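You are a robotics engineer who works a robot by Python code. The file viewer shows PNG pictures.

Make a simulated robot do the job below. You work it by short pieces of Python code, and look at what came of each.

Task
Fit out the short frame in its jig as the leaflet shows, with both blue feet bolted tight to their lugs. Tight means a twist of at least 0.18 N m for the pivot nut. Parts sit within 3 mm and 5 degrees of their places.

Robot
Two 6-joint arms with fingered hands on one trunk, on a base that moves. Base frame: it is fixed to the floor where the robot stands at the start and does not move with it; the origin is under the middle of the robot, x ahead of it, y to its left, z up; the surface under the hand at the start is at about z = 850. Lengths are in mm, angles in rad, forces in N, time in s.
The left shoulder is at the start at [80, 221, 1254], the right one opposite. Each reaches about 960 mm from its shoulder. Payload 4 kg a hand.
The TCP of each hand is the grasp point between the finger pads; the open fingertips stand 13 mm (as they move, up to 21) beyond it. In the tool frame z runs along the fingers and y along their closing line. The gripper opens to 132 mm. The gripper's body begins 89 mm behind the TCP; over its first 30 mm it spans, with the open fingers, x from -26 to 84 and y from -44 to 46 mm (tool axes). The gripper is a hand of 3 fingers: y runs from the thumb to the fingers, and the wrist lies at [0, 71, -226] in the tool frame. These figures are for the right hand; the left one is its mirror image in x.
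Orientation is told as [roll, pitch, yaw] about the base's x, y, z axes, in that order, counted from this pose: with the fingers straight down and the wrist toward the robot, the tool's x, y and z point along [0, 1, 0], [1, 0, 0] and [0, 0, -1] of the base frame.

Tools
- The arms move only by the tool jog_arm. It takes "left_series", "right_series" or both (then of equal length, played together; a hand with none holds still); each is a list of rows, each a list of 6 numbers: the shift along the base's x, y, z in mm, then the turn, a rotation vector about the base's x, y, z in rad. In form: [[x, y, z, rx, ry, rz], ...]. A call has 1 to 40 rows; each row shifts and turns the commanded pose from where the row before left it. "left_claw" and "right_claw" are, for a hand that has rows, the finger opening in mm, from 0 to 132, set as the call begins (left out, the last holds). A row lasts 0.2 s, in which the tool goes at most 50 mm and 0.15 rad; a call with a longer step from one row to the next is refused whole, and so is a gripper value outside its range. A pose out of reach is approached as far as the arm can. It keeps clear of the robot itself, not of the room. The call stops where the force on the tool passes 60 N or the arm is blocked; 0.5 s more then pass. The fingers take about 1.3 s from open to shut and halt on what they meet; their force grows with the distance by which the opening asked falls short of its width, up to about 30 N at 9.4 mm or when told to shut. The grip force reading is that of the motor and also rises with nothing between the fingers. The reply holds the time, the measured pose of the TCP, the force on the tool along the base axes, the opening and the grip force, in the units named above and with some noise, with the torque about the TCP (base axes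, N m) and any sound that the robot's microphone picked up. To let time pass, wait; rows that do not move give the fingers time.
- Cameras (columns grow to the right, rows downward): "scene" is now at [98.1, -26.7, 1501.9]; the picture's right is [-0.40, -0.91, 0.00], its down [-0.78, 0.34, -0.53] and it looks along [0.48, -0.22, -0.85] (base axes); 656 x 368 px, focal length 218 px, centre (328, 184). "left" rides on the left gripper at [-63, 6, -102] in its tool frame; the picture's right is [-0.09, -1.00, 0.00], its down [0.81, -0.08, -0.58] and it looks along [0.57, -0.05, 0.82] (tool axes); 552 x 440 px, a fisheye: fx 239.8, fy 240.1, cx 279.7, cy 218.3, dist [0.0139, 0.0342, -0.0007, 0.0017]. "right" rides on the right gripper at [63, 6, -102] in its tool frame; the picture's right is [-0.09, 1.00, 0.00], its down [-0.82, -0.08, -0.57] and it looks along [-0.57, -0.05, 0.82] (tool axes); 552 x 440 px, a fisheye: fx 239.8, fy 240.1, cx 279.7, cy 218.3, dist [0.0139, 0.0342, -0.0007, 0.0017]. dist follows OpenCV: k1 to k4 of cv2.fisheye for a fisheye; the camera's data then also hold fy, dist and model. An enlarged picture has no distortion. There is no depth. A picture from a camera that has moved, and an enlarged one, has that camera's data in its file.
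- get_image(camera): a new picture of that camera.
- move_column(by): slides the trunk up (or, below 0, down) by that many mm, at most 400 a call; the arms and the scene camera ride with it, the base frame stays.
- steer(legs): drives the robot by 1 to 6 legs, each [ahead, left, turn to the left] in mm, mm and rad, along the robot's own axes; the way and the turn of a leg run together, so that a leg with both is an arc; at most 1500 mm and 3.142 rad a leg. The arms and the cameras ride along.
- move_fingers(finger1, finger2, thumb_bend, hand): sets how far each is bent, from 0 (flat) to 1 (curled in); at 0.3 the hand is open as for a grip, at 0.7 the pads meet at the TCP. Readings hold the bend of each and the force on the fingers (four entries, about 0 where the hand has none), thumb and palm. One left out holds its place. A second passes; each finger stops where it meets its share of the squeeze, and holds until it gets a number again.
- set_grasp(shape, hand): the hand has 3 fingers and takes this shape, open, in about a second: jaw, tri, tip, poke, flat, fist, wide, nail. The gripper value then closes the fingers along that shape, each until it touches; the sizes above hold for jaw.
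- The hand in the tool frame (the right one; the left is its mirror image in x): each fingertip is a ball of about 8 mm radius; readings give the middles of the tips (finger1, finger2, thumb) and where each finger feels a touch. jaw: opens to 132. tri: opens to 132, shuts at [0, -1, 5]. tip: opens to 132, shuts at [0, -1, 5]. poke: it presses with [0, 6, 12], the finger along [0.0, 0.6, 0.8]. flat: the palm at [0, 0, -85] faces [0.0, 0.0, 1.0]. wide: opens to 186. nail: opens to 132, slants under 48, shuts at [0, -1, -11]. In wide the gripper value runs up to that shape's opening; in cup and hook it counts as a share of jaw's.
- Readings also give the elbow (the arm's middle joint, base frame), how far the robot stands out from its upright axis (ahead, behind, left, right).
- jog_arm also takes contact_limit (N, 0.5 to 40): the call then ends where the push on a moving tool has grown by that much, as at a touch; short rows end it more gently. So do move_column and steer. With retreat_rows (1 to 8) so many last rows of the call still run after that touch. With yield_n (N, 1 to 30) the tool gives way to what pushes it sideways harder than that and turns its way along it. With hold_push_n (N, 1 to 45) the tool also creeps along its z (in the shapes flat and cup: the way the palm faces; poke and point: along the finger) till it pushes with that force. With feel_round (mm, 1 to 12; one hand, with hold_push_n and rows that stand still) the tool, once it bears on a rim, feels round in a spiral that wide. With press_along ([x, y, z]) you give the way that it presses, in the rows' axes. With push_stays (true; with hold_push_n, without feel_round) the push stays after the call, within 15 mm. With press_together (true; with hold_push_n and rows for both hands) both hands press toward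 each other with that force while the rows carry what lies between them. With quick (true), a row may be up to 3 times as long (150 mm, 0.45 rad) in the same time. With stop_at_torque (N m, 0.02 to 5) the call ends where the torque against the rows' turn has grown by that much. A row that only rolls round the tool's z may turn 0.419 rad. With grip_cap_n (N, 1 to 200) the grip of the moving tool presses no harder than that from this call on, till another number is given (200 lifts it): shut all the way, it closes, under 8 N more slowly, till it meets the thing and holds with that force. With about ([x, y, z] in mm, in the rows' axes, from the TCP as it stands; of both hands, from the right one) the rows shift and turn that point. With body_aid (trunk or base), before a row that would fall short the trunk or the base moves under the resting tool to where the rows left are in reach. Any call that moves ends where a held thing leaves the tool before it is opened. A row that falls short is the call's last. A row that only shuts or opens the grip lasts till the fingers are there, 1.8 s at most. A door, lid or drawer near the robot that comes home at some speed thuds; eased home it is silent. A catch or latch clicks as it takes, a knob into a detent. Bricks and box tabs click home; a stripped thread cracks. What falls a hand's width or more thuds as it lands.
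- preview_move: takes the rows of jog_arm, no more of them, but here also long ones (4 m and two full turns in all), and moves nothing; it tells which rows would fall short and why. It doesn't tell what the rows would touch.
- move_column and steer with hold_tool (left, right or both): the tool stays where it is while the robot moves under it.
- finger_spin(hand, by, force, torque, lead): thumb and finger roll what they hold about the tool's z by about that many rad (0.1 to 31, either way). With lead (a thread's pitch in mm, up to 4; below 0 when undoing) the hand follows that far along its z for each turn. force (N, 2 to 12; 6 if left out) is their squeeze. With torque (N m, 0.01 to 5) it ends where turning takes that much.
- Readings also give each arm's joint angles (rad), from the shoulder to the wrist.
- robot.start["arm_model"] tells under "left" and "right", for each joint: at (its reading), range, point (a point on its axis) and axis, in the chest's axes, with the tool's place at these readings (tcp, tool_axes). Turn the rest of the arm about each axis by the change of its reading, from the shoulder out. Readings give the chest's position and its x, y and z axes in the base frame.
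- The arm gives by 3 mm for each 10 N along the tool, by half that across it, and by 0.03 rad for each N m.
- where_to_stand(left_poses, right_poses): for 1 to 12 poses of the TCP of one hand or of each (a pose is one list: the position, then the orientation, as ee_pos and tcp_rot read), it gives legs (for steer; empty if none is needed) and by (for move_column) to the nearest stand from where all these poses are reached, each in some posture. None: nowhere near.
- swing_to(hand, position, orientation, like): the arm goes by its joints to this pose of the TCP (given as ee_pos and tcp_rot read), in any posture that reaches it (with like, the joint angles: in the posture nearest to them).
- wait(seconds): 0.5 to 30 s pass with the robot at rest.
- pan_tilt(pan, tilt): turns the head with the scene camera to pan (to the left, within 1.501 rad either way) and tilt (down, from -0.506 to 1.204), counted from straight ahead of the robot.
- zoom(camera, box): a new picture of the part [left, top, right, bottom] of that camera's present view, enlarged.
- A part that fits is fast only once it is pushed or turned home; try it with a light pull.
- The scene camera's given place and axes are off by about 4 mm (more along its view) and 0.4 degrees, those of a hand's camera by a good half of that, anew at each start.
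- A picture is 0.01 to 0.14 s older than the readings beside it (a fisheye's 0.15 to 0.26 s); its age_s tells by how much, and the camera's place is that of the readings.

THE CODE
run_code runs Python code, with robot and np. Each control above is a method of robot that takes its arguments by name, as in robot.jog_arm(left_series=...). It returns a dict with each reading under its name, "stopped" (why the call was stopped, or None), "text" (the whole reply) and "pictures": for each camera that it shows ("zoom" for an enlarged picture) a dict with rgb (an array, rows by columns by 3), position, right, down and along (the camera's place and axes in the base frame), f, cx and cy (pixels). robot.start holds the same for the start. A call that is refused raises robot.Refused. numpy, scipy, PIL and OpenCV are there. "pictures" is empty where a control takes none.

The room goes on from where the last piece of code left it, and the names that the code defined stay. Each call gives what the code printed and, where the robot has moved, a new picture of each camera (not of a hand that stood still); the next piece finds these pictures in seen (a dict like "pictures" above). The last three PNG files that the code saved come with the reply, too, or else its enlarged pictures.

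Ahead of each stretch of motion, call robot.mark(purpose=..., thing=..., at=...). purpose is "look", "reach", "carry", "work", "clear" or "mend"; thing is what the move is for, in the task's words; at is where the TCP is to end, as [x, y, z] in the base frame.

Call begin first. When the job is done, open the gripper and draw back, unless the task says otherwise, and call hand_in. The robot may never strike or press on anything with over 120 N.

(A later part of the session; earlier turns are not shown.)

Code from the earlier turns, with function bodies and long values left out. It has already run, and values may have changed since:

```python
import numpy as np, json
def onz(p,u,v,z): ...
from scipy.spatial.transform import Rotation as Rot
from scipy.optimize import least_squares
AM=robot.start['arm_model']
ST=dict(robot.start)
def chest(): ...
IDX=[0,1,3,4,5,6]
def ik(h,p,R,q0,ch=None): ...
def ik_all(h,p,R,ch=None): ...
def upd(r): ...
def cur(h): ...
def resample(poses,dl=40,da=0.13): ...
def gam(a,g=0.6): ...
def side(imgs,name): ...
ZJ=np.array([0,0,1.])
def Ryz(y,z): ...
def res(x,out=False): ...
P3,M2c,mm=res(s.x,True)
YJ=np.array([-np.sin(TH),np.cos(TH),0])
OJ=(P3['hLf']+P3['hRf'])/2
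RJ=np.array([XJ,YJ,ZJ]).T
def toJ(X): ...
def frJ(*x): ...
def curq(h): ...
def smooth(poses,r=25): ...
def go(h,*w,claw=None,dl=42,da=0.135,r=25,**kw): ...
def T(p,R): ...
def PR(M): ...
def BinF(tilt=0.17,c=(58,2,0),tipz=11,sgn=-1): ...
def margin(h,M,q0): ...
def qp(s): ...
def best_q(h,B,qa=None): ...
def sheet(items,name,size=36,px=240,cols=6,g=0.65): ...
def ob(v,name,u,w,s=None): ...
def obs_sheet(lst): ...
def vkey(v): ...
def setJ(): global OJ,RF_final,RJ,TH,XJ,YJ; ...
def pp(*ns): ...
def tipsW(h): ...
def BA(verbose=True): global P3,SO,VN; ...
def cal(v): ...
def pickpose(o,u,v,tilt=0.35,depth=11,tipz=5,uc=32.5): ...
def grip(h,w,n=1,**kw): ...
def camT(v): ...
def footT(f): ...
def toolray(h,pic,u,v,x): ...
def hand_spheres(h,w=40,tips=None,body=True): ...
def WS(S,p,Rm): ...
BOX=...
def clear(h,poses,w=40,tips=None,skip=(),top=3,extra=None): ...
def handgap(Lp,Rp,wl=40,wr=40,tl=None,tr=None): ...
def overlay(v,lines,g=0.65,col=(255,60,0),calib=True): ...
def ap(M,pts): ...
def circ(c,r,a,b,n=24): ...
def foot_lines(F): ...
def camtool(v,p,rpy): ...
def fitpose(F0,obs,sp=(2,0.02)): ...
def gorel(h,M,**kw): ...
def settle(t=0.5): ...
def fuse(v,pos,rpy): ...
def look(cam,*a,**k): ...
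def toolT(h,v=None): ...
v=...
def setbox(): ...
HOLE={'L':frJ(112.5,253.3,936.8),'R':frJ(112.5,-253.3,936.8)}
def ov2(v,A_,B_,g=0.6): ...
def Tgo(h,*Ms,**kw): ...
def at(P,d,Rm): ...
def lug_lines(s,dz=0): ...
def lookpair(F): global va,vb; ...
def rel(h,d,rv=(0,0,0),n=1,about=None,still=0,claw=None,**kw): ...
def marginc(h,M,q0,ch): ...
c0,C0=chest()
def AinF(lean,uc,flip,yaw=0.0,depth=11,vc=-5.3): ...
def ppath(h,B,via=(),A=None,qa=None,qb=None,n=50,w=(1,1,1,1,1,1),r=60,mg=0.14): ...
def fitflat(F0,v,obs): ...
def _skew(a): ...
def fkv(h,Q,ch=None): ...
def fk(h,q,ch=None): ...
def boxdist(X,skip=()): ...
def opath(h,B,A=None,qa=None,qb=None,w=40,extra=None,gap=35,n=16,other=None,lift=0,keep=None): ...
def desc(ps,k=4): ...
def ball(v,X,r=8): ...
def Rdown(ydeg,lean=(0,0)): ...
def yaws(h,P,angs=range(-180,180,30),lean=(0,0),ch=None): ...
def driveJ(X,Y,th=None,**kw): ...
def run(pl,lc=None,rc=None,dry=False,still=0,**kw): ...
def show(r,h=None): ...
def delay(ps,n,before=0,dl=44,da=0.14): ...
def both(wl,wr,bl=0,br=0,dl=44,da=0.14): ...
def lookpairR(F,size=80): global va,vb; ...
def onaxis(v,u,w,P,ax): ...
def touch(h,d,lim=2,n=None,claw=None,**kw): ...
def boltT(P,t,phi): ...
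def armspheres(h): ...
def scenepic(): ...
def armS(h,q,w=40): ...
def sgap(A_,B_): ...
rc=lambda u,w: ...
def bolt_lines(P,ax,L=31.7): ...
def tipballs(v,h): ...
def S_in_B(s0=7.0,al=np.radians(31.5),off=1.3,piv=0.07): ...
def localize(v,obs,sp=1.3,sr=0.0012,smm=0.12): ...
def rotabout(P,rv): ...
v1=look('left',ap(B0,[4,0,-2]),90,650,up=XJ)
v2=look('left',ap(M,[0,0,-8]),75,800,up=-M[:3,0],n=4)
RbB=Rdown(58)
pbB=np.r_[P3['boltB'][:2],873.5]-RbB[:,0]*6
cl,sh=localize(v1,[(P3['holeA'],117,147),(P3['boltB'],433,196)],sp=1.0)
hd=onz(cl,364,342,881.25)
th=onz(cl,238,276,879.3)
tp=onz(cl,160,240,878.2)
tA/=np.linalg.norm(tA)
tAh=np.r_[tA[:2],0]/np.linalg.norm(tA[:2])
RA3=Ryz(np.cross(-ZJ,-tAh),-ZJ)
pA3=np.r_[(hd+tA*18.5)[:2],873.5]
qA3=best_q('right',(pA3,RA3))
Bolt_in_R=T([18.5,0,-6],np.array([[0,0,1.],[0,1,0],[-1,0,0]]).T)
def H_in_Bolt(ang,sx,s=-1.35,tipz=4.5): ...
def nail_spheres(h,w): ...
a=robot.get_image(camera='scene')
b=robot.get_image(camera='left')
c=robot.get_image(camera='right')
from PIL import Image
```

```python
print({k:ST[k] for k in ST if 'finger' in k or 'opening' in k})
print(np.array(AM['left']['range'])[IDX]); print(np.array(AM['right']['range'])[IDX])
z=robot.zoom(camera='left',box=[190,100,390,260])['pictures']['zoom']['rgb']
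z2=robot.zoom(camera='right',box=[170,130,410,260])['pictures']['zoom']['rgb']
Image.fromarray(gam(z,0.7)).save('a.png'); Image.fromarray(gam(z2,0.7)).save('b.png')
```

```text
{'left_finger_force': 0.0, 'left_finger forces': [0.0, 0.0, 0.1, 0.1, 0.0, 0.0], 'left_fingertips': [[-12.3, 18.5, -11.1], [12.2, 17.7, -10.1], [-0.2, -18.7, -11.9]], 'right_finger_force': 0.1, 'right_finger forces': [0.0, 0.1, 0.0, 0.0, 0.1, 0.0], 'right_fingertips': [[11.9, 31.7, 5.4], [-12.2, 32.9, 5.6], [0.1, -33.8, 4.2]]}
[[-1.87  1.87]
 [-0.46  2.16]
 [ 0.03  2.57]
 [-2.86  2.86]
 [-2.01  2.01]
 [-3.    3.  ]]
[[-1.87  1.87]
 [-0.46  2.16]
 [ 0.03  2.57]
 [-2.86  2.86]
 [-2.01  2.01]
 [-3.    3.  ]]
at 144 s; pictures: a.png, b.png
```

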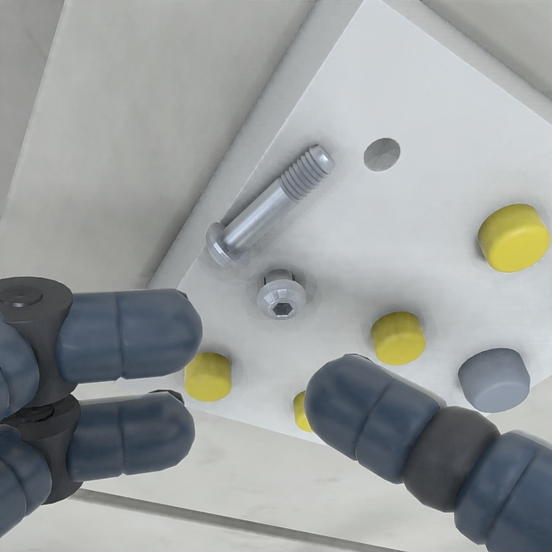

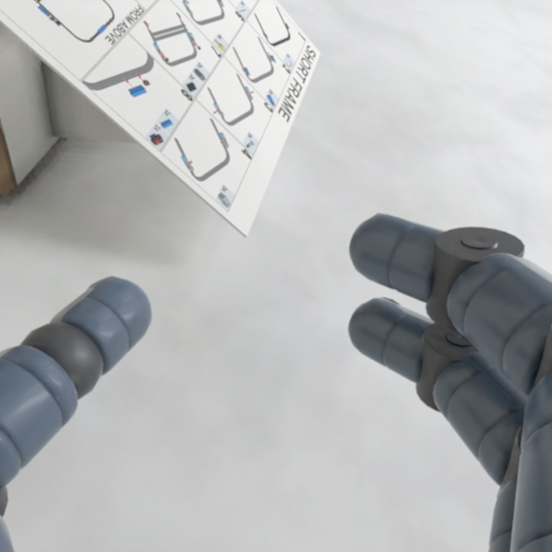

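```python
print({k:(np.round(v[0]).tolist(),np.round(v[1]).tolist()) for k,v in BOX.items()})
print('hd',hd,toJ(hd),'tp',toJ(tp))
p,Rm=cur('left'); print('left y in J',RJ.T@Rm[:,1],'x',RJ.T@Rm[:,0], 'z',RJ.T@Rm[:,2])
PINS=[(-59.3,-374.1),(-59.3,-419.2),(-59.4,-464.2),(-104.8,-464.6)]
def cyl_d(X,c,r,z0,z1):
    dr=np.hypot(X[:,0]-c[0],X[:,1]-c[1])-r; dz=np.maximum(X[:,2]-z1,z0-X[:,2])
    return np.where((dr<0)&(dz<0),np.maximum(dr,dz),np.hypot(np.maximum(dr,0),np.maximum(dz,0)))
def seg_d(X,A,B,r):
    d=B-A; t=np.clip((X-A)@d/(d@d),0,1); return np.linalg.norm(X-A-t[:,None]*d,axis=1)-r
def box_d(X,lo,hi): return np.linalg.norm(np.maximum(0,np.maximum(np.array(lo)-X,X-np.array(hi))),axis=1)
def SJ(h,M,w,tips=None):
    S=hand_spheres(h,w,tips); W=WS(S,M[:3,3],M[:3,:3]); return (W[:,:3]-OJ)@RJ,W[:,3]
hdJ,tpJ=toJ(hd),toJ(tp); aJ=(tpJ-hdJ)/np.linalg.norm(tpJ-hdJ)
BJ=np.array([-104.8,-419.2,882.6])
def poseB(yaw,sx,lean=(0,0),dz=0):
    Rm=Rdown(yaw,lean); return T(frJ(BJ+[0,0,dz])-Rm@[6*sx,0,4.5],Rm)
for yaw in range(-180,180,15):
    s=''
    for sx in(1,-1):
        M=poseB(yaw,sx); X,r=SJ('left',M,24)
        dA=min((seg_d(X,hdJ,tpJ,3.9)-r).min(),(seg_d(X,hdJ-aJ*2,hdJ,6.85)-r).min()); dP=min((cyl_d(X,c,8,870,883.7)-r).min() for c in PINS)
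        m,q=margin('left',M,curq('left'))
        s+=' | sx %d dA %5.1f dP %5.1f m %5.2f %s'%(sx,dA,dP,m,q[IDX].round(2))
    print(yaw,s)
```

```text
{'table': ([-175, -1500, 700], [560.0, 620.0, 851.0]), 'board': ([-83, -290, 850], [354, 290, 862]), 'leaflet': ([385, -245, 850], [560, 245, 1350]), 'wall': ([565, -2000, 0], [700, 2000, 2000]), 'topbar': ([314, -231, 888], [331.0, 231.0, 923.0]), 'key': ([140, -85, 860], [235, 115, 898]), 'spanner': ([105, -95, 860], [145, 90, 884]), 'caps': ([45, -52, 860], [80, 52, 905]), 'plate': ([-130, -491, 850], [11, -349, 891]), 'tubeL': ([-110.0, 222.0, 888.0], [320.0, 238.0, 923.0]), 'blockL': ([136, 225, 922], [159.0, 261.0, 958.0]), 'lugL': ([102, 246, 927], [136.0, 261.0, 947.0]), 'cradL': ([56, 241, 860], [85, 266, 914]), 'wedgeL': ([42, 241, 860], [56, 266, 928]), 'pinsL': ([-75, 166, 860], [19, 174, 931]), 'stopsL': ([-65, 241, 860], [10, 250, 931]), 'tubeR': ([-110.0, -238.0, 888.0], [320.0, -222.0, 923.0]), 'blockR': ([136.0, -261.0, 922.0], [159.0, -225.0, 958.0]), 'lugR': ([102.0, -261.0, 927.0], [136.0, -246.0, 947.0]), 'cradR': ([56, -266, 860], [85, -241, 914]), 'wedgeR': ([42, -266, 860], [56, -241, 928]), 'pinsR': ([-75, -174, 860], [19, -166, 931]), 'stopsR': ([-65, -250, 860], [10, -241, 931]), 'footL': ([25, 240, 909], [85.0, 267.0, 952.0]), 'footR': ([25.0, -268.0, 909.0], [85.0, -241.0, 952.0]), 'earR': ([85.0, -267.0, 922.0], [123.0, -241.0, 948.0]), 'earL': ([85.0, 240.0, 922.0], [123.0, 266.0, 948.0]), 'stool': ([58, -980, 850], [182, -648, 1052])}
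hd [ 260.78 -629.44  881.25] [-127.82 -410.35  881.25] tp [-118.34 -379.81  878.2 ]
left y in J [-0.9  -0.43 -0.08] x [ 0.38 -0.87  0.31] z [ 0.2  -0.25 -0.95]
-180  | sx 1 dA -10.1 dP   7.3 m  0.68 [-1.09  0.33  1.32 -0.62 -1.33 -2.  ] | sx -1 dA -11.1 dP   7.3 m  0.68 [-1.1   0.36  1.28 -0.63 -1.32 -1.98]
-165  | sx 1 dA -11.3 dP  11.3 m  0.53 [-1.1   0.38  1.25 -0.68 -1.48 -1.77] | sx -1 dA  -7.9 dP   5.9 m  0.54 [-1.11  0.41  1.19 -0.68 -1.47 -1.75]
-150  | sx 1 dA -11.7 dP  17.0 m  0.38 [-1.11  0.44  1.16 -0.7  -1.63 -1.54] | sx -1 dA  -2.6 dP   5.2 m  0.40 [-1.11  0.48  1.1  -0.7  -1.61 -1.53]
-135  | sx 1 dA  -5.9 dP  11.7 m  0.24 [-1.1   0.5   1.06 -0.67 -1.76 -1.32] | sx -1 dA   2.8 dP   1.2 m  0.27 [-1.1   0.54  1.   -0.67 -1.74 -1.3 ]
-120  | sx 1 dA   0.6 dP   7.2 m  0.13 [-1.09  0.56  0.96 -0.6  -1.88 -1.08] | sx -1 dA   8.0 dP   1.6 m  0.16 [-1.08  0.6   0.89 -0.6  -1.85 -1.08]
-105  | sx 1 dA   6.3 dP   5.3 m  0.04 [-1.07  0.62  0.85 -0.5  -1.97 -0.84] | sx -1 dA  12.9 dP   5.5 m  0.07 [-1.06  0.66  0.78 -0.5  -1.94 -0.84]
-90  | sx 1 dA   1.5 dP   6.7 m -0.20 [-1.05  0.7   0.7  -0.36 -2.01 -0.58] | sx -1 dA  12.8 dP   6.7 m  0.01 [-1.03  0.71  0.69 -0.37 -2.   -0.59]
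-75  | sx 1 dA  -2.5 dP   5.5 m -0.32 [-1.02  0.79  0.53 -0.2  -2.01 -0.31] | sx -1 dA   7.3 dP   5.3 m -0.18 [-1.01  0.78  0.55 -0.21 -2.01 -0.33]
-60  | sx 1 dA  -5.5 dP   1.6 m -0.28 [-0.99  0.82  0.48 -0.04 -2.01 -0.06] | sx -1 dA   2.4 dP   5.3 m -0.25 [-0.98  0.82  0.48 -0.05 -2.01 -0.08]
-45  | sx 1 dA  -9.7 dP   1.2 m -0.22 [-0.96  0.81  0.5   0.13 -2.01  0.19] | sx -1 dA  -1.7 dP   1.3 m -0.30 [-0.95  0.81  0.49  0.11 -2.01  0.17]
-30  | sx 1 dA -10.6 dP   5.2 m -0.11 [-0.94  0.75  0.61  0.29 -2.01  0.45] | sx -1 dA  -4.9 dP   1.6 m -0.30 [-0.92  0.76  0.6   0.28 -2.01  0.43]
-15  | sx 1 dA  -6.6 dP   5.4 m  0.03 [-0.91  0.69  0.73  0.44 -1.98  0.7 ] | sx -1 dA  -8.9 dP   5.6 m  0.00 [-0.89  0.66  0.79  0.43 -2.01  0.7 ]
0  | sx 1 dA  -1.3 dP   6.8 m  0.11 [-0.88  0.64  0.83  0.55 -1.9   0.95] | sx -1 dA -10.8 dP   6.8 m  0.07 [-0.87  0.6   0.9   0.55 -1.93  0.95]
15  | sx 1 dA   4.1 dP   5.6 m  0.21 [-0.86  0.57  0.94  0.64 -1.8   1.18] | sx -1 dA  -7.8 dP   5.4 m  0.18 [-0.85  0.53  1.    0.64 -1.83  1.19]
30  | sx 1 dA   9.2 dP   1.6 m  0.33 [-0.85  0.51  1.04 -2.45  1.68 -1.74] | sx -1 dA  -2.5 dP   7.3 m  0.30 [-0.85  0.47  1.11 -2.45  1.7  -1.72]
45  | sx 1 dA  14.0 dP   1.3 m  0.42 [-0.85  0.45  1.14 -2.44  1.55 -1.51] | sx -1 dA   2.9 dP  11.8 m  0.42 [-0.85  0.41  1.2  -2.44  1.56 -1.5 ]
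60  | sx 1 dA  11.4 dP   5.3 m  0.39 [-0.85  0.39  1.23 -2.47  1.4  -1.29] | sx -1 dA  -0.1 dP  16.9 m  0.39 [-0.86  0.35  1.28 -2.48  1.41 -1.27]
75  | sx 1 dA   6.1 dP   5.9 m  0.31 [-0.86  0.34  1.31 -2.55  1.26 -1.04] | sx -1 dA  -5.5 dP  11.2 m -8.17 [-1.23  0.1   1.44 -0.48 -0.65 -3.  ]
90  | sx 1 dA   1.3 dP   7.2 m -6.19 [-1.15  0.19  1.42 -0.33 -0.81 -3.  ] | sx -1 dA  -9.4 dP   7.2 m -6.03 [-1.16  0.17  1.45 -0.32 -0.83 -3.  ]
105  | sx 1 dA  -2.8 dP  11.2 m -3.95 [-1.08  0.22  1.43 -0.22 -0.91 -3.  ] | sx -1 dA -10.0 dP   5.9 m -3.77 [-1.1   0.21  1.45 -0.21 -0.92 -3.  ]
120  | sx 1 dA  -5.8 dP  16.9 m -1.65 [-1.02  0.24  1.44 -0.14 -0.97 -3.  ] | sx -1 dA -12.4 dP   7.7 m -1.45 [-1.04  0.24  1.44 -0.13 -0.97 -3.  ]
135  | sx 1 dA -10.0 dP  12.0 m  0.10 [-0.99  0.24  1.44 -0.15 -1.   -2.9 ] | sx -1 dA  -8.4 dP  11.9 m  0.13 [-1.02  0.25  1.43 -0.17 -1.   -2.87]
150  | sx 1 dA -10.9 dP   7.8 m  0.44 [-1.03  0.26  1.42 -0.36 -1.07 -2.56] | sx -1 dA  -5.3 dP  17.0 m  0.47 [-1.05  0.27  1.4  -0.37 -1.08 -2.54]
165  | sx 1 dA  -7.3 dP   5.9 m  0.74 [-1.06  0.29  1.38 -0.52 -1.19 -2.26] | sx -1 dA  -9.1 dP  11.3 m  0.76 [-1.08  0.31  1.35 -0.53 -1.19 -2.24]
at 144 s; pictures: none, as the robot has not moved
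```

```python
nJ=np.cross(aJ,[0,0,1]); nJ/=np.linalg.norm(nJ); vJ=np.cross(nJ,aJ)
print(aJ,nJ,vJ)
def H_bolt(sx,psi,a2=27.0,s=-1.5):
    """tool pose in a bolt frame: bolt z = axis head->tip, bolt x = pinch line thumb->finger; origin head underside; psi tilts tool z about the pinch line"""
    th=np.array([0,-a2/2,4.2]); fi=np.array([12.*sx,a2/2,5.2]); u=(fi-th)/np.linalg.norm(fi-th)
    z=np.array([0,0,1.]); z=z-u*(z@u); z/=np.linalg.norm(z); Ft=np.array([u,np.cross(z,u),z]).T
    Rb=Rot.from_rotvec([psi,0,0]).as_matrix()@Ft.T
    c=th+(fi-th)*15.85/30.7
    return T(np.array([0,0,s])-Rb@c,Rb)
def boltframe(P,ax,u):
    ax=np.array(ax,float); u=np.array(u,float); u=u-ax*(u@ax); u/=np.linalg.norm(u); return T(frJ(P),RJ@np.array([u,np.cross(ax,u),ax]).T)
res=[]
for side_ in(1,-1):
  for phi in(8,15,25):
    ph=np.radians(phi); u=side_*(nJ*np.cos(ph)+vJ*np.sin(ph)); Bf=boltframe(hdJ,aJ,u)
    for psi in(0,15,30,45,60,75,90):
      for sx in(1,-1):
        ps=np.radians(psi)*(1 if (Bf@H_bolt(sx,0.5))[2,2]<(Bf@H_bolt(sx,-0.5))[2,2] else -1)
        M=Bf@H_bolt(sx,ps); X,r=SJ('right',M,22)
        dPl=(box_d(X,[-129.6,-490,850],[10.5,-350,874.4])-r).min(); dT=(box_d(X,[-175,-1500,700],[560,620,849.5])-r).min()
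        dP=min((cyl_d(X,c,8,870,883.7)-r).min() for c in PINS)
        X2,r2=SJ('right',M,0); un=slice(14,28) if sx==1 else slice(0,14); dS=min((seg_d(X2[un],hdJ,tpJ,3.9)-r2[un]).min(),(seg_d(X2[un],hdJ-aJ*3,hdJ,6.85)-r2[un]).min()); dPl2=(box_d(X2,[-129.6,-490,850],[10.5,-350,874.4])-r2).min()
        if min(dPl,dPl2)>0 and dT>5 and dP>1 and dS>1:
            c=[q for q in ik_all('right',*PR(M)) if q[5]<0]
            ms=[margin('right',M,q) for q in c]; b=max(ms,key=lambda t:t[0]) if ms else (-9,np.zeros(7))
            print('side',side_,'phi',phi,'psi',np.degrees(ps).round(),'sx',sx,'plate %.1f %.1f table %.0f pins %.1f shank %.1f m %.2f'%(dPl,dPl2,dT,dP,dS,b[0]),b[1][IDX].round(2))
```

```text
[ 0.3   0.95 -0.09] [ 0.96 -0.3   0.  ] [0.03 0.09 1.  ]
side 1 phi 8 psi -90.0 sx 1 plate 2.2 0.1 table 21 pins 17.5 shank 3.4 m -9.00 [0. 0. 0. 0. 0. 0.]
side 1 phi 15 psi -45.0 sx -1 plate 5.6 0.0 table 17 pins 29.9 shank 1.8 m -9.00 [0. 0. 0. 0. 0. 0.]
side 1 phi 15 psi -90.0 sx 1 plate 3.8 1.2 table 18 pins 18.6 shank 3.4 m -9.00 [0. 0. 0. 0. 0. 0.]
side 1 phi 25 psi -15.0 sx -1 plate 7.8 1.0 table 8 pins 22.3 shank 4.5 m -9.00 [0. 0. 0. 0. 0. 0.]
side 1 phi 25 psi -30.0 sx -1 plate 8.1 1.3 table 14 pins 29.0 shank 4.1 m 0.06 [ 0.63 -0.3   1.85  0.41 -1.95 -1.12]
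side 1 phi 25 psi -45.0 sx -1 plate 8.4 1.0 table 14 pins 33.2 shank 1.8 m 0.08 [ 0.46 -0.38  2.02  0.26 -1.87 -0.85]
side 1 phi 25 psi -90.0 sx 1 plate 5.4 1.0 table 15 pins 19.8 shank 3.4 m 0.05 [-0.01 -0.41  2.12  0.22 -1.82  0.72]
side -1 phi 8 psi 30.0 sx 1 plate 0.0 0.6 table 23 pins 4.3 shank 4.1 m -9.00 [0. 0. 0. 0. 0. 0.]
side -1 phi 8 psi 45.0 sx 1 plate 0.4 0.9 table 23 pins 12.4 shank 1.8 m -9.00 [0. 0. 0. 0. 0. 0.]
side -1 phi 8 psi 90.0 sx -1 plate 1.6 0.8 table 22 pins 28.8 shank 3.4 m -9.00 [0. 0. 0. 0. 0. 0.]
side -1 phi 15 psi 45.0 sx 1 plate 2.9 0.1 table 21 pins 16.1 shank 1.8 m -9.00 [0. 0. 0. 0. 0. 0.]
at 144 s; pictures: none, as the robot has not moved
```

```python
print(HOLE, {k:toJ(v) for k,v in HOLE.items()})
def chJ(X,Y,Z,th=0): 
    c=chest(); return (frJ([X,Y,Z]),Rot.from_euler('z',th).as_matrix()@c[1])
def poseA(phi,psi,sx,**k):
    ph=np.radians(phi); u=nJ*np.cos(ph)+vJ*np.sin(ph); return boltframe(hdJ,aJ,u)@H_bolt(sx,np.radians(psi),**k)
def poseIns(side,roll,Hb,depth=0):
    """bolt tip 'depth' mm inside the outer face"""
    sg=1 if side=='L' else -1; yo=266.5 if side=='L' else -267.3
    ax=np.array([0,-sg,0.]); P=np.array([112.3,yo,937.1])+ax*(depth-31.7); r=np.radians(roll)
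    return boltframe(P,ax,[np.cos(r),0,np.sin(r)])@Hb
qA=[0.5,-0.3,0,1.9,0.35,-1.9,-1.0]
for ch_ in[(-485,-191,1466),(-485,-191,1560),(-420,-191,1560),(-360,-191,1560),(-420,-100,1466),(-360,-100,1466),(-420,-100,1560),(-360,-100,1560),(-360,0,1466),(-360,0,1560),(-420,0,1500)]:
    ch=chJ(*ch_); s=str(ch_)
    for phi,psi,sx in((20,-30,-1),(20,-45,-1),(15,-90,1)):
        m=marginc('right',poseA(phi,psi,sx),qA if psi>-80 else [0,-0.3,0,2,0.2,-1.8,0.7],ch)
        mi=max([(marginc('right',poseIns('R',roll,H_bolt(sx,np.radians(psi))),[0.4,0.3,0,1.1,0.5,-1.8,-1],ch)[0],roll) for roll in(-30,-15,0,15,30,45,60,75)])
        s+=' | psi %d pick %5.2f ins %s'%(psi,m[0],mi)
    print(s)
```

```text
{'L': array([592.89,  -6.47, 937.1 ]), 'R': array([ 520.19, -508.23,  937.1 ])} {'L': array([112.06, 253.62, 937.1 ]), 'R': array([ 111.65, -253.38,  937.1 ])}
(-485, -191, 1466) | psi -30 pick -0.17 ins (0.59, 60) | psi -45 pick  0.04 ins (0.47, 60) | psi -90 pick -0.20 ins (0.41, 45)
(-485, -191, 1560) | psi -30 pick  0.23 ins (0.67, 60) | psi -45 pick  0.16 ins (0.61, 45) | psi -90 pick  0.18 ins (0.52, 45)
(-420, -191, 1560) | psi -30 pick  0.13 ins (0.55, 45) | psi -45 pick  0.02 ins (0.43, 45) | psi -90 pick  0.01 ins (0.35, 45)
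(-360, -191, 1560) | psi -30 pick  0.04 ins (0.39, 45) | psi -45 pick -1.13 ins (0.34, 30) | psi -90 pick -1.81 ins (0.34, 30)
(-420, -100, 1466) | psi -30 pick -1.41 ins (0.44, 75) | psi -45 pick -0.38 ins (0.35, 60) | psi -90 pick -0.60 ins (0.33, 45)
(-360, -100, 1466) | psi -30 pick -1.56 ins (0.35, 60) | psi -45 pick -0.25 ins (0.26, 45) | psi -90 pick -2.32 ins (0.17, 45)
(-420, -100, 1560) | psi -30 pick  0.13 ins (0.56, 60) | psi -45 pick  0.18 ins (0.48, 45) | psi -90 pick  0.07 ins (0.33, 45)
(-360, -100, 1560) | psi -30 pick  0.12 ins (0.41, 60) | psi -45 pick  0.09 ins (0.33, 45) | psi -90 pick -0.84 ins (0.28, 30)
(-360, 0, 1466) | psi -30 pick -2.01 ins (0.43, 75) | psi -45 pick -0.75 ins (0.35, 60) | psi -90 pick -0.85 ins (0.23, 45)
(-360, 0, 1560) | psi -30 pick  0.11 ins (0.55, 75) | psi -45 pick  0.20 ins (0.42, 45) | psi -90 pick  0.12 ins (0.23, 45)
(-420, 0, 1500) | psi -30 pick -0.69 ins (0.59, 75) | psi -45 pick  0.02 ins (0.48, 60) | psi -90 pick -0.38 ins (0.35, 45)
at 144 s; pictures: none, as the robot has not moved
```

```python
MB=poseB(-114,-1); X,r=SJ('left',MB,21)
print('dA',min((seg_d(X,hdJ,tpJ,3.9)-r).min(),(seg_d(X,hdJ-aJ*2,hdJ,6.85)-r).min()),'dP',min((cyl_d(X,c,8,870,883.7)-r).min() for c in PINS),margin('left',MB,curq('left')))
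MB1=poseB(-114,-1,dz=18); print(margin('left',MB1,curq('left')))
robot.mark(purpose='reach',thing='bolt (standing in the plate)',at=MB[:3,3].round().tolist())
r=robot.set_grasp(shape='tip',hand='left'); show(r,'left'); print(r['left_fingertips'])
Tgo('left',poseB(-114,-1,dz=30),MB1,claw=21,dl=12,da=0.1,still=1)
print(ST['left_fingertips'],ST['left_opening'] if 'left_opening' in ST else '')
v=look('left',frJ(BJ+[0,0,5]),80,700)
ln=bolt_lines(frJ([-104.8,-419.2,881.25]),[0,0,-1])[:2]+bolt_lines(hd,(tp-hd)/np.linalg.norm(tp-hd))+tipballs(v,'left')
Image.fromarray(overlay(v,ln)).save('a.png')
```

```text
dA 9.049000656245354 dP 3.771666413722386 (np.float64(0.1190494121720731), array([-1.07,  0.63,  0.  ,  0.85, -0.57, -1.89, -0.98]))
(np.float64(0.06592305509099838), array([-1.07,  0.61,  0.  ,  0.92, -0.58, -1.94, -1.02]))
t=144.4 stop=None
 left J[-126.0, -405.0, 923.4] F(J)[-0.1, -0.4, 0.6] T(J)[0.0, 0.0, -0.03] w 130.2 gf 0.0 q [-1.18, 0.18, 1.59, -0.79, -1.5, -1.48]
[[-12.5, 73.4, 6.3], [12.0, 72.4, 5.9], [-0.5, -71.4, 5.1]]
 left: 9 rows, ik err 0.0000, margins [0.7  0.63 0.89 2.08 0.05 1.52], end q [-1.07  0.61  0.    0.92 -0.58 -1.94 -1.02], elbow zmin 1104
['left hand would fall short: row 7, 8 (row 7: the arm would meet the other arm; short by 4.0 mm and 0.087 rad; the last pose is in reach with the trunk moved by 50.0 mm; with body_aid the robot looks for a place from which the rows are in reach)']
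Traceback (most recent call last):
  File "code116", line 7, in <module>
    Tgo('left',poseB(-114,-1,dz=30),MB1,claw=21,dl=12,da=0.1,still=1)
    ~~~^^^^^^^^^^^^^^^^^^^^^^^^^^^^^^^^^^^^^^^^^^^^^^^^^^^^^^^^^^^^^^
  File "code47", line 9, in Tgo
    return go(h,*[(pm+M[:3,3]-Mc[:3,3],M[:3,:3]@Mc[:3,:3].T@Rm) for M in Ms],**kw)
  File "code20", line 76, in go
    return run(pl,**{'lc' if h=='left' else 'rc':claw},**kw)
  File "code69", line 10, in run
    if bad: raise RuntimeError('move not run')
            ^^^^^^^^^^^^^^^^^^^^^^^^^^^^^^^^^^
RuntimeError: move not run
at 144 s; pictures: scene, left
```

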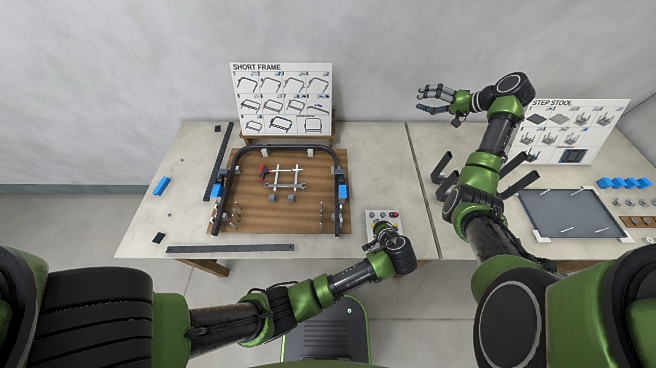

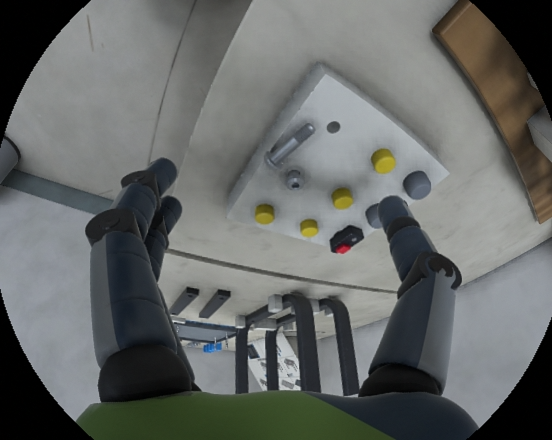

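```python
print(toJ(chest()[0]), ST['right_elbow'] if 'right_elbow' in ST else [k for k in ST])
for dz in(0,30,50,70,94):
    ch=chJ(-485,-191,1466+dz); print(dz,[marginc('left',poseB(y,-1,dz=d),[-1.07,0.63,0,0.85,-0.57,-1.89,-0.98],ch) for y,d in((-114,0),(-114,45))])
for y in(-114,-120,-126):
  for d in(0,18,45):
    q=margin('left',poseB(y,-1,dz=d),curq('left'))[1]; print(y,d,round(sgap(armS('left',q,21),armS('right',curq('right'),50)),1),end='; ')
print(sgap(armS('left',curq('left'),21),armS('right',curq('right'),50)))
print([toJ(p_).round() for p_ in fk('right',curq('right'))[2]])
```

```text
[-484.84 -190.98 1466.1 ] [221.5, -754.4, 1223.0]
0 [(0.12, [-1.07, 0.63, 0.0, 0.85, -0.57, -1.89, -0.98]), (-0.07, [-1.07, 0.6, 0.0, 1.02, -0.6, -2.01, -1.07])]
30 [(0.22, [-1.07, 0.67, 0.0, 0.68, -0.55, -1.78, -0.92]), (0.07, [-1.07, 0.61, 0.0, 0.91, -0.58, -1.93, -1.01])]
50 [(0.27, [-1.07, 0.72, 0.0, 0.52, -0.54, -1.69, -0.86]), (0.13, [-1.07, 0.63, 0.0, 0.82, -0.56, -1.87, -0.97])]
70 [(-0.09, [-1.07, 0.85, 0.0, 0.21, -0.53, -1.53, -0.76]), (0.2, [-1.07, 0.66, 0.0, 0.72, -0.55, -1.8, -0.93])]
94 [(-0.59, [-1.07, 0.81, 0.0, 0.21, -0.54, -1.46, -0.74]), (0.28, [-1.07, 0.72, 0.0, 0.53, -0.54, -1.7, -0.86])]
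-114 0 -4.4; -114 18 -19.8; -114 45 -40.3; -120 0 -4.2; -120 18 -19.5; -120 45 -40.6; -126 0 -3.2; -126 18 -18.4; -126 45 -39.2; 73.42184519228775
[array([-476.,  175.,    0.]), array([-476.,  175.,    0.]), array([-476.,  175.,    0.]), array([-151., -543., 1223.]), array([-476.,  175.,    0.]), array([ 136., -690., 1342.]), array([-476.,  175.,    0.])]
at 144 s; pictures: none, as the robot has not moved
```

```python
ch2=chJ(-485,-191,1560); MA=poseA(20,-30,-1); qAp=np.array(marginc('right',MA,qA,ch2)[1]); print(qAp)
q0=curq('right'); QL=[margin('left',poseB(-114,-1,dz=d),curq('left'))[1] for d in(0,30)]
SL=np.vstack([armS('left',q,21) for q in QL])
def fobj(x):
    q=np.insert(x,2,0); S=armS('right',q,50); g=sgap(SL,S); b=(boxdist((S[:,:3]-OJ)@RJ)-S[:,3]).min()
    return np.r_[(q-q0)[IDX]*[2,2,1.5,.7,.7,.5],(q-qAp)[IDX]*[2,2,1.5,.7,.7,.5]*0.8,max(0,55-g)/5,max(0,70-b)/5]
for st in([0.9,0.5,1.5,0.6,-1.8,-1.4],[0.7,0.8,1.3,0.6,-1.8,-1.4]):
    s=least_squares(fobj,st); q=np.insert(s.x,2,0); S=armS('right',q,50); p,Rm,pt=fk('right',q)
    print(q.round(2),s.cost,toJ(p).round(),'elbow',toJ(pt[3]).round(),'gap',sgap(SL,S),(boxdist((S[:,:3]-OJ)@RJ)-S[:,3]).min())
qWait=q
```

```text
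[ 0.61 -0.2   0.    1.49  0.37 -1.77 -1.16]
[ 0.88  0.33  0.    1.61  1.06 -1.53 -1.41] 1.4354893890610148 [ 106. -665. 1193.] elbow [-306. -534. 1124.] gap 54.62144958609636 69.93245604423237
[ 0.88  0.33  0.    1.6   1.06 -1.53 -1.41] 1.434924500154535 [ 106. -665. 1194.] elbow [-306. -534. 1124.] gap 54.634763128324806 69.93786974419504
at 144 s; pictures: none, as the robot has not moved
```

```python
wr=opath('right',fk('right',qWait)[:2],qb=qWait,w=50)
def blendT(h,*Ms):
    Mc=toolT(h); pm,Rm=cur(h)
    return [(pm+M[:3,3]-Mc[:3,3],M[:3,:3]@Mc[:3,:3].T@Rm) for M in Ms]
wl=smooth([cur('left')]+blendT('left',poseB(-118,-1,dz=30),poseB(-114,-1,dz=16)),8)
pl=both(wl,wr,bl=3,dl=30,da=0.11)
clear('right',pl['right'],50)
ql,qr=curq('left'),curq('right')
for a_,b_ in zip(pl['left'],pl['right']):
    ql=ik('left',*a_,ql)[0]; qr=ik('right',*b_,qr)[0]; print(round(sgap(armS('left',ql,40),armS('right',qr,50))),end=' ')
run(pl,lc=21,rc=22,dry=True)
```

```text
 clear right [('stool', (69.9, 11, 38)), ('table', (266.0, 11, 43)), ('leaflet', (276.1, 0, 14))]
75 68 62 56 34 15 2 -3 2 16 36 55  left: 11 rows, ik err 0.0000, margins [0.7  0.63 0.88 2.08 0.07 1.52], end q [-1.07  0.61  0.    0.91 -0.57 -1.93 -1.01], elbow zmin 1104
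 right: 11 rows, ik err 0.0000, margins [0.99 0.79 0.96 1.8  0.28 1.38], end q [ 0.88  0.33  0.    1.6   1.06 -1.53 -1.41], elbow zmin 1124
every row is in reach
at 144 s; pictures: scene
```

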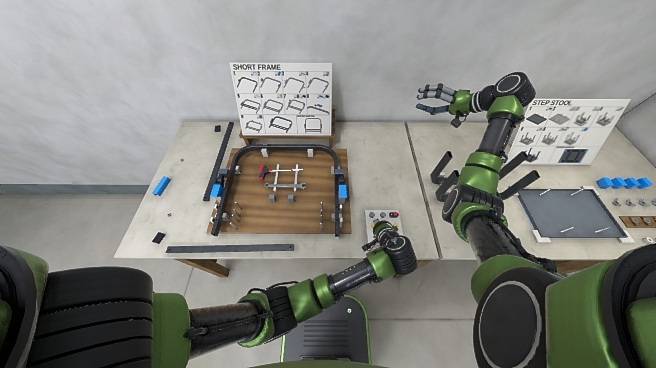

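```python
wr2=resample(wr,36,0.11); wl2=resample(wl,12,0.09); n=7+len(wl2)-1
pl={'left':[wl2[0]]*7+wl2,'right':wr2+[wr2[-1]]*(n+1-len(wr2))}
ql,qr=curq('left'),curq('right'); gs=[]
for a_,b_ in zip(pl['left'],pl['right']):
    ql=ik('left',*a_,ql)[0]; qr=ik('right',*b_,qr)[0]; gs.append(round(sgap(armS('left',ql,40),armS('right',qr,50))))
print(gs); assert min(gs)>25
run(pl,lc=21,rc=22,still=1)
print(ST['left_fingertips'])
v=look('left',frJ(BJ+[0,0,5]),80,700)
ln=bolt_lines(frJ([-104.8,-419.2,881.25]),[0,0,-1])[:2]+bolt_lines(hd,(tp-hd)/np.linalg.norm(tp-hd))+tipballs(v,'left')
Image.fromarray(overlay(v,ln)).save('a.png')
print('tips J',[toJ(x).round(1) for x in ap(toolT('left'),ST['left_fingertips'])])
```

```text
[75, 64, 55, 48, 44, 42, 41, 41, 33, 26, 22, 21, 22, 26, 33, 41, 51, 55]
Traceback (most recent call last):
  File "code120", line 7, in <module>
    print(gs); assert min(gs)>25
                      ^^^^^^^^^^
AssertionError
at 144 s; pictures: none, as the robot has not moved
```

```python
run(pl,lc=21,rc=22,still=1)
print(ST['left_fingertips'])
v=look('left',frJ(BJ+[0,0,5]),80,700)
ln=bolt_lines(frJ([-104.8,-419.2,881.25]),[0,0,-1])[:2]+bolt_lines(hd,(tp-hd)/np.linalg.norm(tp-hd))+tipballs(v,'left')
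Image.fromarray(overlay(v,ln)).save('a.png')
print('tips J',[toJ(x).round(1) for x in ap(toolT('left'),ST['left_fingertips'])])
```

```text
left: 17 rows, ik err 0.0000, margins [0.7  0.63 0.88 2.08 0.07 1.52], end q [-1.07  0.61  0.    0.91 -0.57 -1.93 -1.01], elbow zmin 1104
 right: 17 rows, ik err 0.0000, margins [0.99 0.79 0.96 1.8  0.28 1.38], end q [ 0.88  0.33  0.    1.6   1.06 -1.53 -1.41], elbow zmin 1124
t=148.3 stop=None
 left J[-98.7, -421.8, 903.1] F(J)[-0.2, 0.1, 0.9] T(J)[0.01, -0.01, 0.04] w 20.6 gf 0.0 q [-1.08, 0.62, 0.91, -0.58, -1.94, -1.02]
 right J[107.9, -664.0, 1194.1] F(J)[-0.6, 0.1, 0.1] T(J)[-0.01, 0.02, -0.02] w 20.9 gf 0.1 q [0.88, 0.34, 1.61, 1.07, -1.54, -1.41]
  left J [ -98.7 -421.8  903.1]  miss(J) [ 0.6 -0.   0.5] rot miss [ 6.  1. -5.]
  right J [ 107.9 -664.  1194.1]  miss(J) [1.5 0.8 0.4] rot miss [-1.  4. -1.]
[[-12.3, 19.1, 3.8], [12.2, 18.6, 5.3], [-0.6, -19.3, 3.5]]
tips J [array([-117.7, -434.5,  899.7]), array([ -95.1, -444.1,  898.2]), array([ -91.2, -404.3,  900.1])]
at 148 s; pictures: scene, right, left, a.png
```

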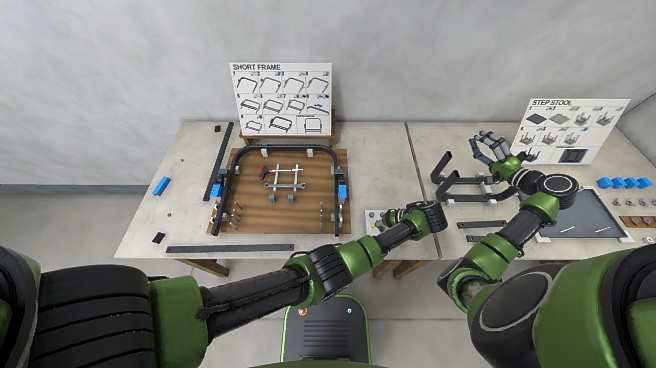

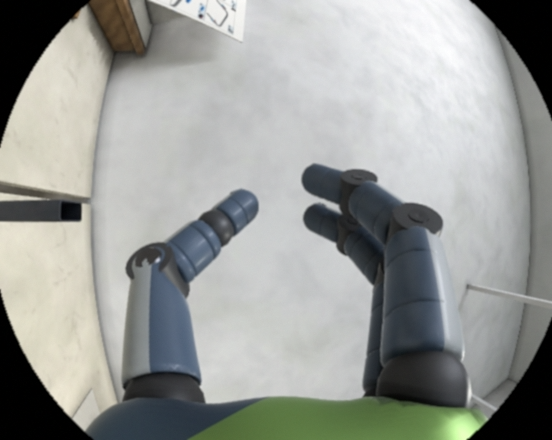

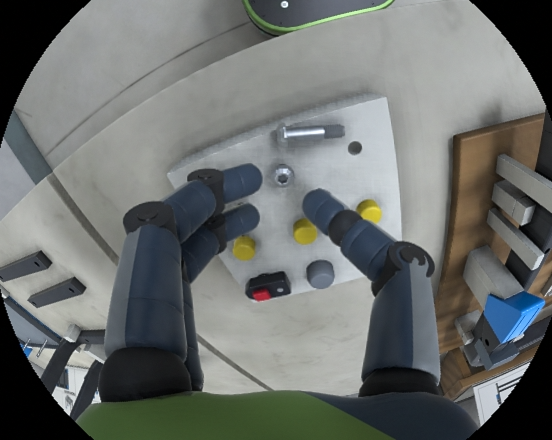

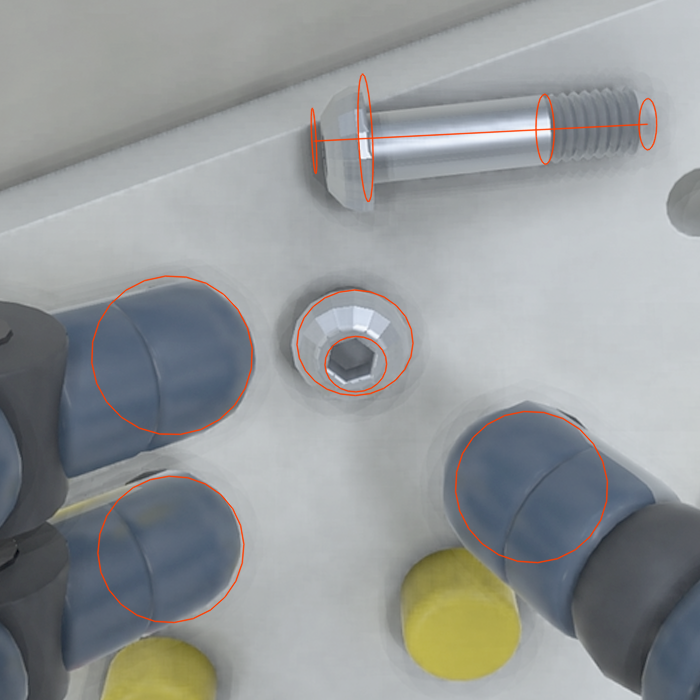

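```python
vA_left=v
r=rel('left',[-0.3,0,-15.3],n=4,contact_limit=3)
print('tips J',[toJ(x).round(1) for x in ap(toolT('left'),ST['left_fingertips'])])
r=grip('left',0,grip_cap_n=5)
print(r['text'])
v=look('left',frJ(BJ+[0,0,2]),60,600)
Image.fromarray(overlay(v,bolt_lines(frJ([-104.8,-419.2,881.25]),[0,0,-1])[:2]+tipballs(v,'left'))).save('a.png')
print('tips J',[toJ(x).round(1) for x in ap(toolT('left'),ST['left_fingertips'])])
```

```text
t=150.0 stop=stopped in row 4 (left hand): the force on the tool changed by as much as was asked; the commanded pose now lies on the row's line, as far along as the tool got
 left J[-99.5, -423.4, 890.0] F(J)[1.1, 0.4, 0.6] T(J)[0.01, 0.0, -0.04] w 20.9 gf 0.0 q [-1.08, 0.63, 0.85, -0.57, -1.9, -0.99]
  >> stopped in row 4 (left hand): the force on the tool changed by as much as was asked; the commanded pose now lies on the row's line, as far along as the tool got
  J [ -99.5 -423.4  890. ] F(J) [1.1 0.4 0.6]
tips J [array([-118.8, -436.1,  885.8]), array([ -96.2, -445.7,  884.3]), array([ -92.3, -405.9,  886.2])]
t=151.2 stop=None
 left J[-99.4, -423.1, 890.2] F(J)[0.1, 0.7, 0.5] T(J)[0.01, -0.02, -0.03] w 3.9 gf 5.1 q [-1.08, 0.63, 0.85, -0.57, -1.9, -0.99]
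  tips [[-11.8, 12.2, 5.1], [12.1, 5.6, 4.1], [-0.1, -11.1, 4.0]] forces [2.0, 0.1, 0.0, 0.1, 3.0, 0.1]
time_s: 151.2
left_ee_pos: [287.1, -646.1, 890.2]
left_tcp_rot: [-0.002, 0.003, -2.137]
left_contact_force: [0.2, 0.7, 0.5]
left_mean force: [0.04, 0.5, 1.0]
left_torque: [0.01, -0.02, -0.03]
left_width: 3.9
left_finger_force: 5.1
left_shape: tip
left_bend: [0.67, 0.71, 0.69]
left_finger forces: [2.0, 0.1, 0.0, 0.1, 3.0, 0.1]
left_fingertips: [[-11.8, 12.2, 5.1], [12.1, 5.6, 4.1], [-0.1, -11.1, 4.0]]
left_touch: [[-8.0, 5.8, 6.2], -, [-1.8, -3.6, 5.6]]
left_joint angles: [-1.08, 0.632, 0.0, 0.848, -0.569, -1.897, -0.986]
left_elbow: [129.3, -387.3, 1187.7]
right_ee_pos: [457.9, -914.0, 1194.1]
right_tcp_rot: [-2.31, -1.239, 2.775]
right_contact_force: [-0.3, 0.2, 0.7]
right_mean force: [-0.28, 0.09, -0.14]
right_torque: [0.0, 0.03, 0.01]
right_width: 20.9
right_finger_force: 0.1
right_shape: jaw
right_bend: [0.63, 0.63, 0.64]
right_finger forces: [0.1, 0.0, 0.1, 0.0, 0.0, 0.1]
right_fingertips: [[12.4, 19.6, 5.3], [-12.2, 18.7, 6.2], [0.0, -19.4, 4.5]]
right_joint angles: [0.885, 0.337, 0.0, 1.606, 1.066, -1.539, -1.412]
right_elbow: [66.6, -723.3, 1122.0]
left joints allow a turn about the tool's z of: [1.92, -0.524]
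trunk travel left (down, up): [-718.0, 122.0]
robot x, y, heading: [-68.0, -355.3, -0.139]
stands out: [620.0, 290.0, 318.0, 669.0]
chest position: [-63.1, -361.5, 1465.9]
chest axes: [[0.99, -0.1412, -0.002], [0.1412, 0.99, 0.0022], [0.0017, -0.0025, 1.0]]
head pan, tilt: [0.0, 1.009]
tips J [array([-115.4, -429.7,  884.7]), array([ -90.9, -433.5,  885.7]), array([ -95.2, -413.2,  885.9])]
at 151 s; pictures: scene, left, a.png
```

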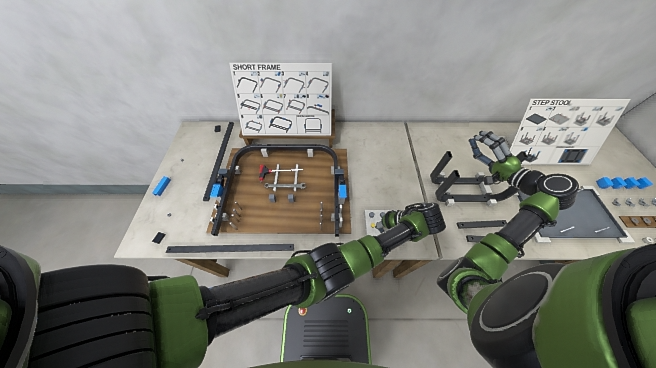

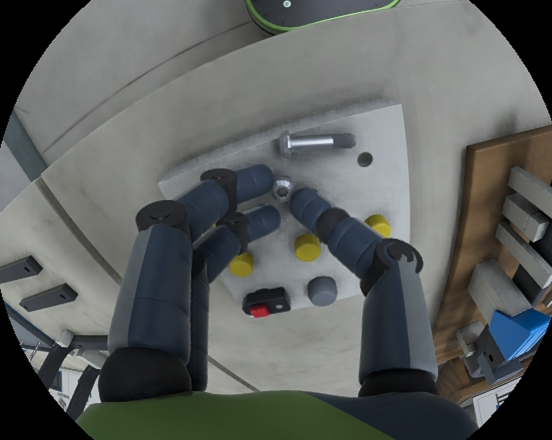

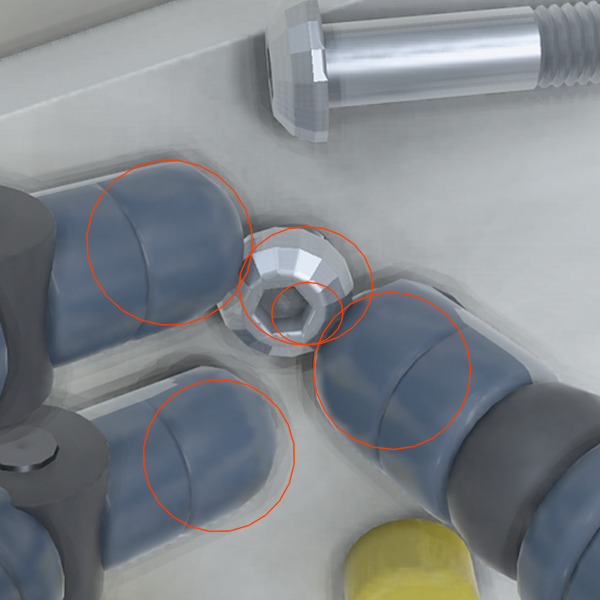

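```python
robot.mark(purpose='carry',thing='bolt for the left lug',at=frJ([112,295,937]).round().tolist())
r=rel('left',[0,0,14],n=2,still=1)
print(r['left_fingertips'],r['left_touch'],r['left_finger forces'])
Mt=toolT('left'); c0=ap(Mt,[[-5,0.5,6]])[0]
v1=look('left',c0,50,500)
r=robot.wait(seconds=1.5); upd(r); print(r['left_fingertips'],r['left_touch'],r['left_finger forces'])
v2=look('left',c0,50,500)
side([overlay(v1,tipballs(v1,'left')),gam(v2['rgb'],0.65)],'a.png')
vr=look('scene',c0,120,400); Image.fromarray(vr['rgb']).save('b.png')
```

```text
t=152.4 stop=stopped in row 3 (left hand): the held thing left the tool; the commanded pose is now the measured one
 left J[-100.0, -421.1, 903.0] F(J)[-0.9, -0.0, -0.2] T(J)[0.01, -0.03, 0.03] w 0.2 gf 5.2 q [-1.08, 0.62, 0.91, -0.58, -1.94, -1.01]
  >> stopped in row 3 (left hand): the held thing left the tool; the commanded pose is now the measured one
  J [-100.  -421.1  903. ] F(J) [-0.9 -0.  -0.2]
Traceback (most recent call last):
  File "code123", line 4, in <module>
    print(r['left_fingertips'],r['left_touch'],r['left_finger forces'])
                               ~^^^^^^^^^^^^^^
KeyError: 'left_touch'
at 152 s; pictures: scene, left
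```

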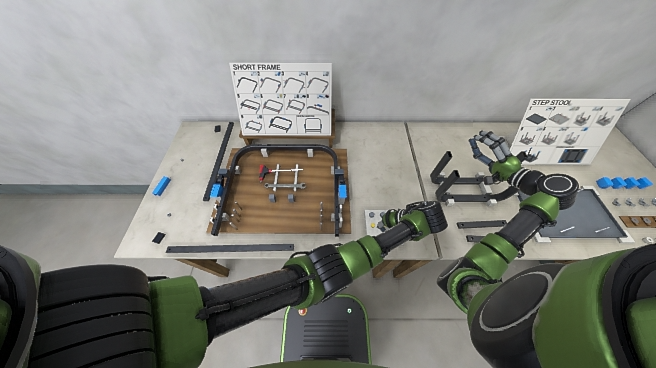

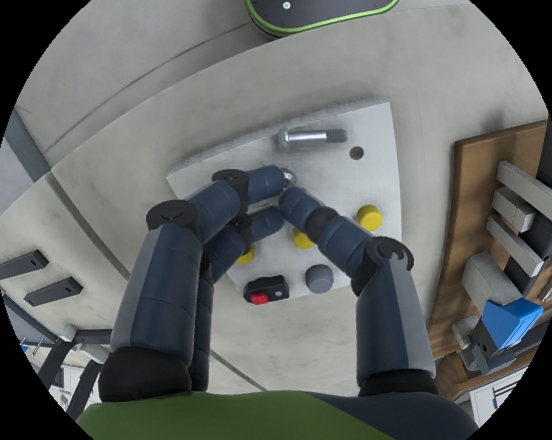

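```python
print(r['text'][:900])
Mt=toolT('left'); v1=look('left',ap(Mt,[[0,0,8]])[0],55,640,n=4)
Mr=toolT('right'); v2=look('right',ap(Mr,[[0,0,8]])[0],70,640,n=4)
side([gam(v1['rgb'],0.55),gam(v2['rgb'],0.55)],'a.png')
vs=[(k,v_['cam'],v_.get('t')) for k,v_ in list(globals().items()) if isinstance(v_,dict) and 'rgb' in v_ and 'cam' in v_]
print(vs)
```

```text
time_s: 152.4
left_ee_pos: [286.8, -644.1, 903.0]
left_tcp_rot: [-0.004, 0.003, -2.139]
left_contact_force: [-0.9, 0.1, -0.2]
left_torque: [0.01, -0.03, 0.03]
left_width: 0.2
left_finger_force: 5.2
left_shape: tip
left_bend: [0.71, 0.71, 0.7]
left_finger forces: [0.0, 0.1, 0.0, 0.0, 0.0, 0.0]
left_fingertips: [[-11.6, 5.4, 5.1], [11.2, 5.3, 5.3], [-0.1, -6.2, 3.5]]
left_joint angles: [-1.08, 0.618, 0.0, 0.909, -0.578, -1.937, -1.012]
left_elbow: [131.7, -382.2, 1181.2]
right_ee_pos: [457.9, -914.2, 1194.1]
right_tcp_rot: [-2.31, -1.239, 2.776]
right_contact_force: [-0.2, -0.1, -0.7]
right_torque: [0.0, 0.04, -0.01]
right_width: 20.9
right_finger_force: 0.1
right_shape: jaw
right_bend: [0.63, 0.63, 0.64]
right_finger forces: [0.1, 0.0, 0.1, 0.0, 0.0, 0.0]
right_fingertips: [[12.4, 19.6, 5.3], [-12.2, 18.7, 6.2], [0.0, -19.4, 4.5]]
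right_joint angles: [0.885, 0.335, 0.0, 1.607, 1.066, -1.5
[('v', 'left', 151.2), ('M0', 'scene', None), ('M1', 'scene', None), ('RF1', 'right', None), ('M2', 'scene', None), ('v1', 'left', 152.4), ('v2', 'right', 152.4), ('v3', 'scene', 85.6), ('v4', 'right', 20.3), ('v5', 'right', 20.3), ('v6', 'right', 20.3), ('c_', 'right', None), ('v7', 'left', 21.6), ('v8', 'left', 23.5), ('c1', 'left', 109.1), ('c2', 'scene', 109.1), ('va', 'left', 85.6), ('vb', 'right', 85.6), ('va0', 'right', 30.8), ('vb0', 'left', 44.1), ('M2k', 'scene', None), ('S2', 'scene', None), ('S3', 'scene', None), ('cl', 'left', 143.5), ('vA_left', 'left', 148.3)]
at 152 s; pictures: a.png
```

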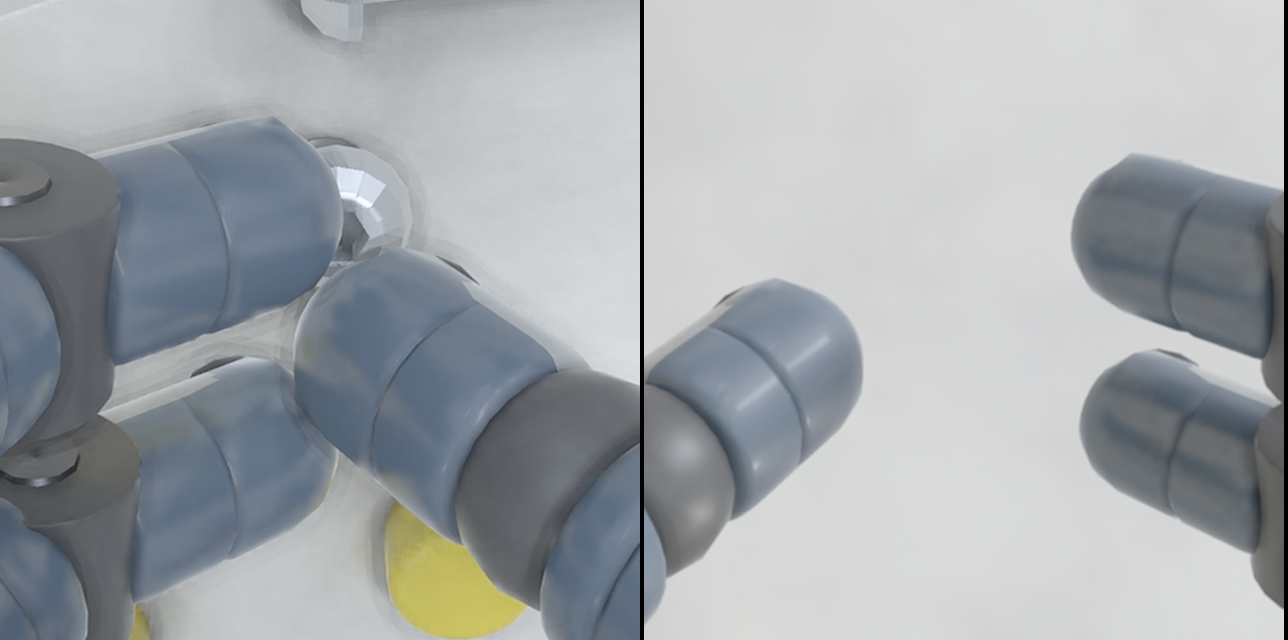

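```python
robot.mark(purpose='mend',thing='bolt (standing in the plate)',at=MB[:3,3].round().tolist())
r=grip('left',19)
v=look('left',frJ(BJ+[0,0,2]),60,600)
Image.fromarray(overlay(v,bolt_lines(frJ([-104.8,-419.2,881.25]),[0,0,-1])[:2]+tipballs(v,'left'))).save('a.png')
print('tips J',[toJ(x).round(1) for x in ap(toolT('left'),ST['left_fingertips'])], 'TCP blend',toJ(toolT('left')[:3,3]).round(1),'goal',toJ(MB[:3,3]).round(1))
```

```text
t=153.6 stop=None
 left J[-100.0, -421.0, 903.4] F(J)[0.1, 0.0, -0.1] T(J)[0.01, 0.01, 0.0] w 18.1 gf 0.1 q [-1.08, 0.62, 0.91, -0.58, -1.94, -1.01]
  tips [[-11.7, 16.5, 4.1], [11.9, 16.8, 5.6], [0.3, -18.2, 3.4]] forces [0.1, 0.0, 0.1, 0.0, 0.0, 0.1]
tips J [array([-117.5, -431.7,  898.9]), array([ -96.1, -441.6,  897.4]), array([ -92.3, -405. ,  899.7])] TCP blend [-100.1 -421.5  903.1] goal [ -99.3 -421.6  887.1]
at 154 s; pictures: scene, left, a.png
```

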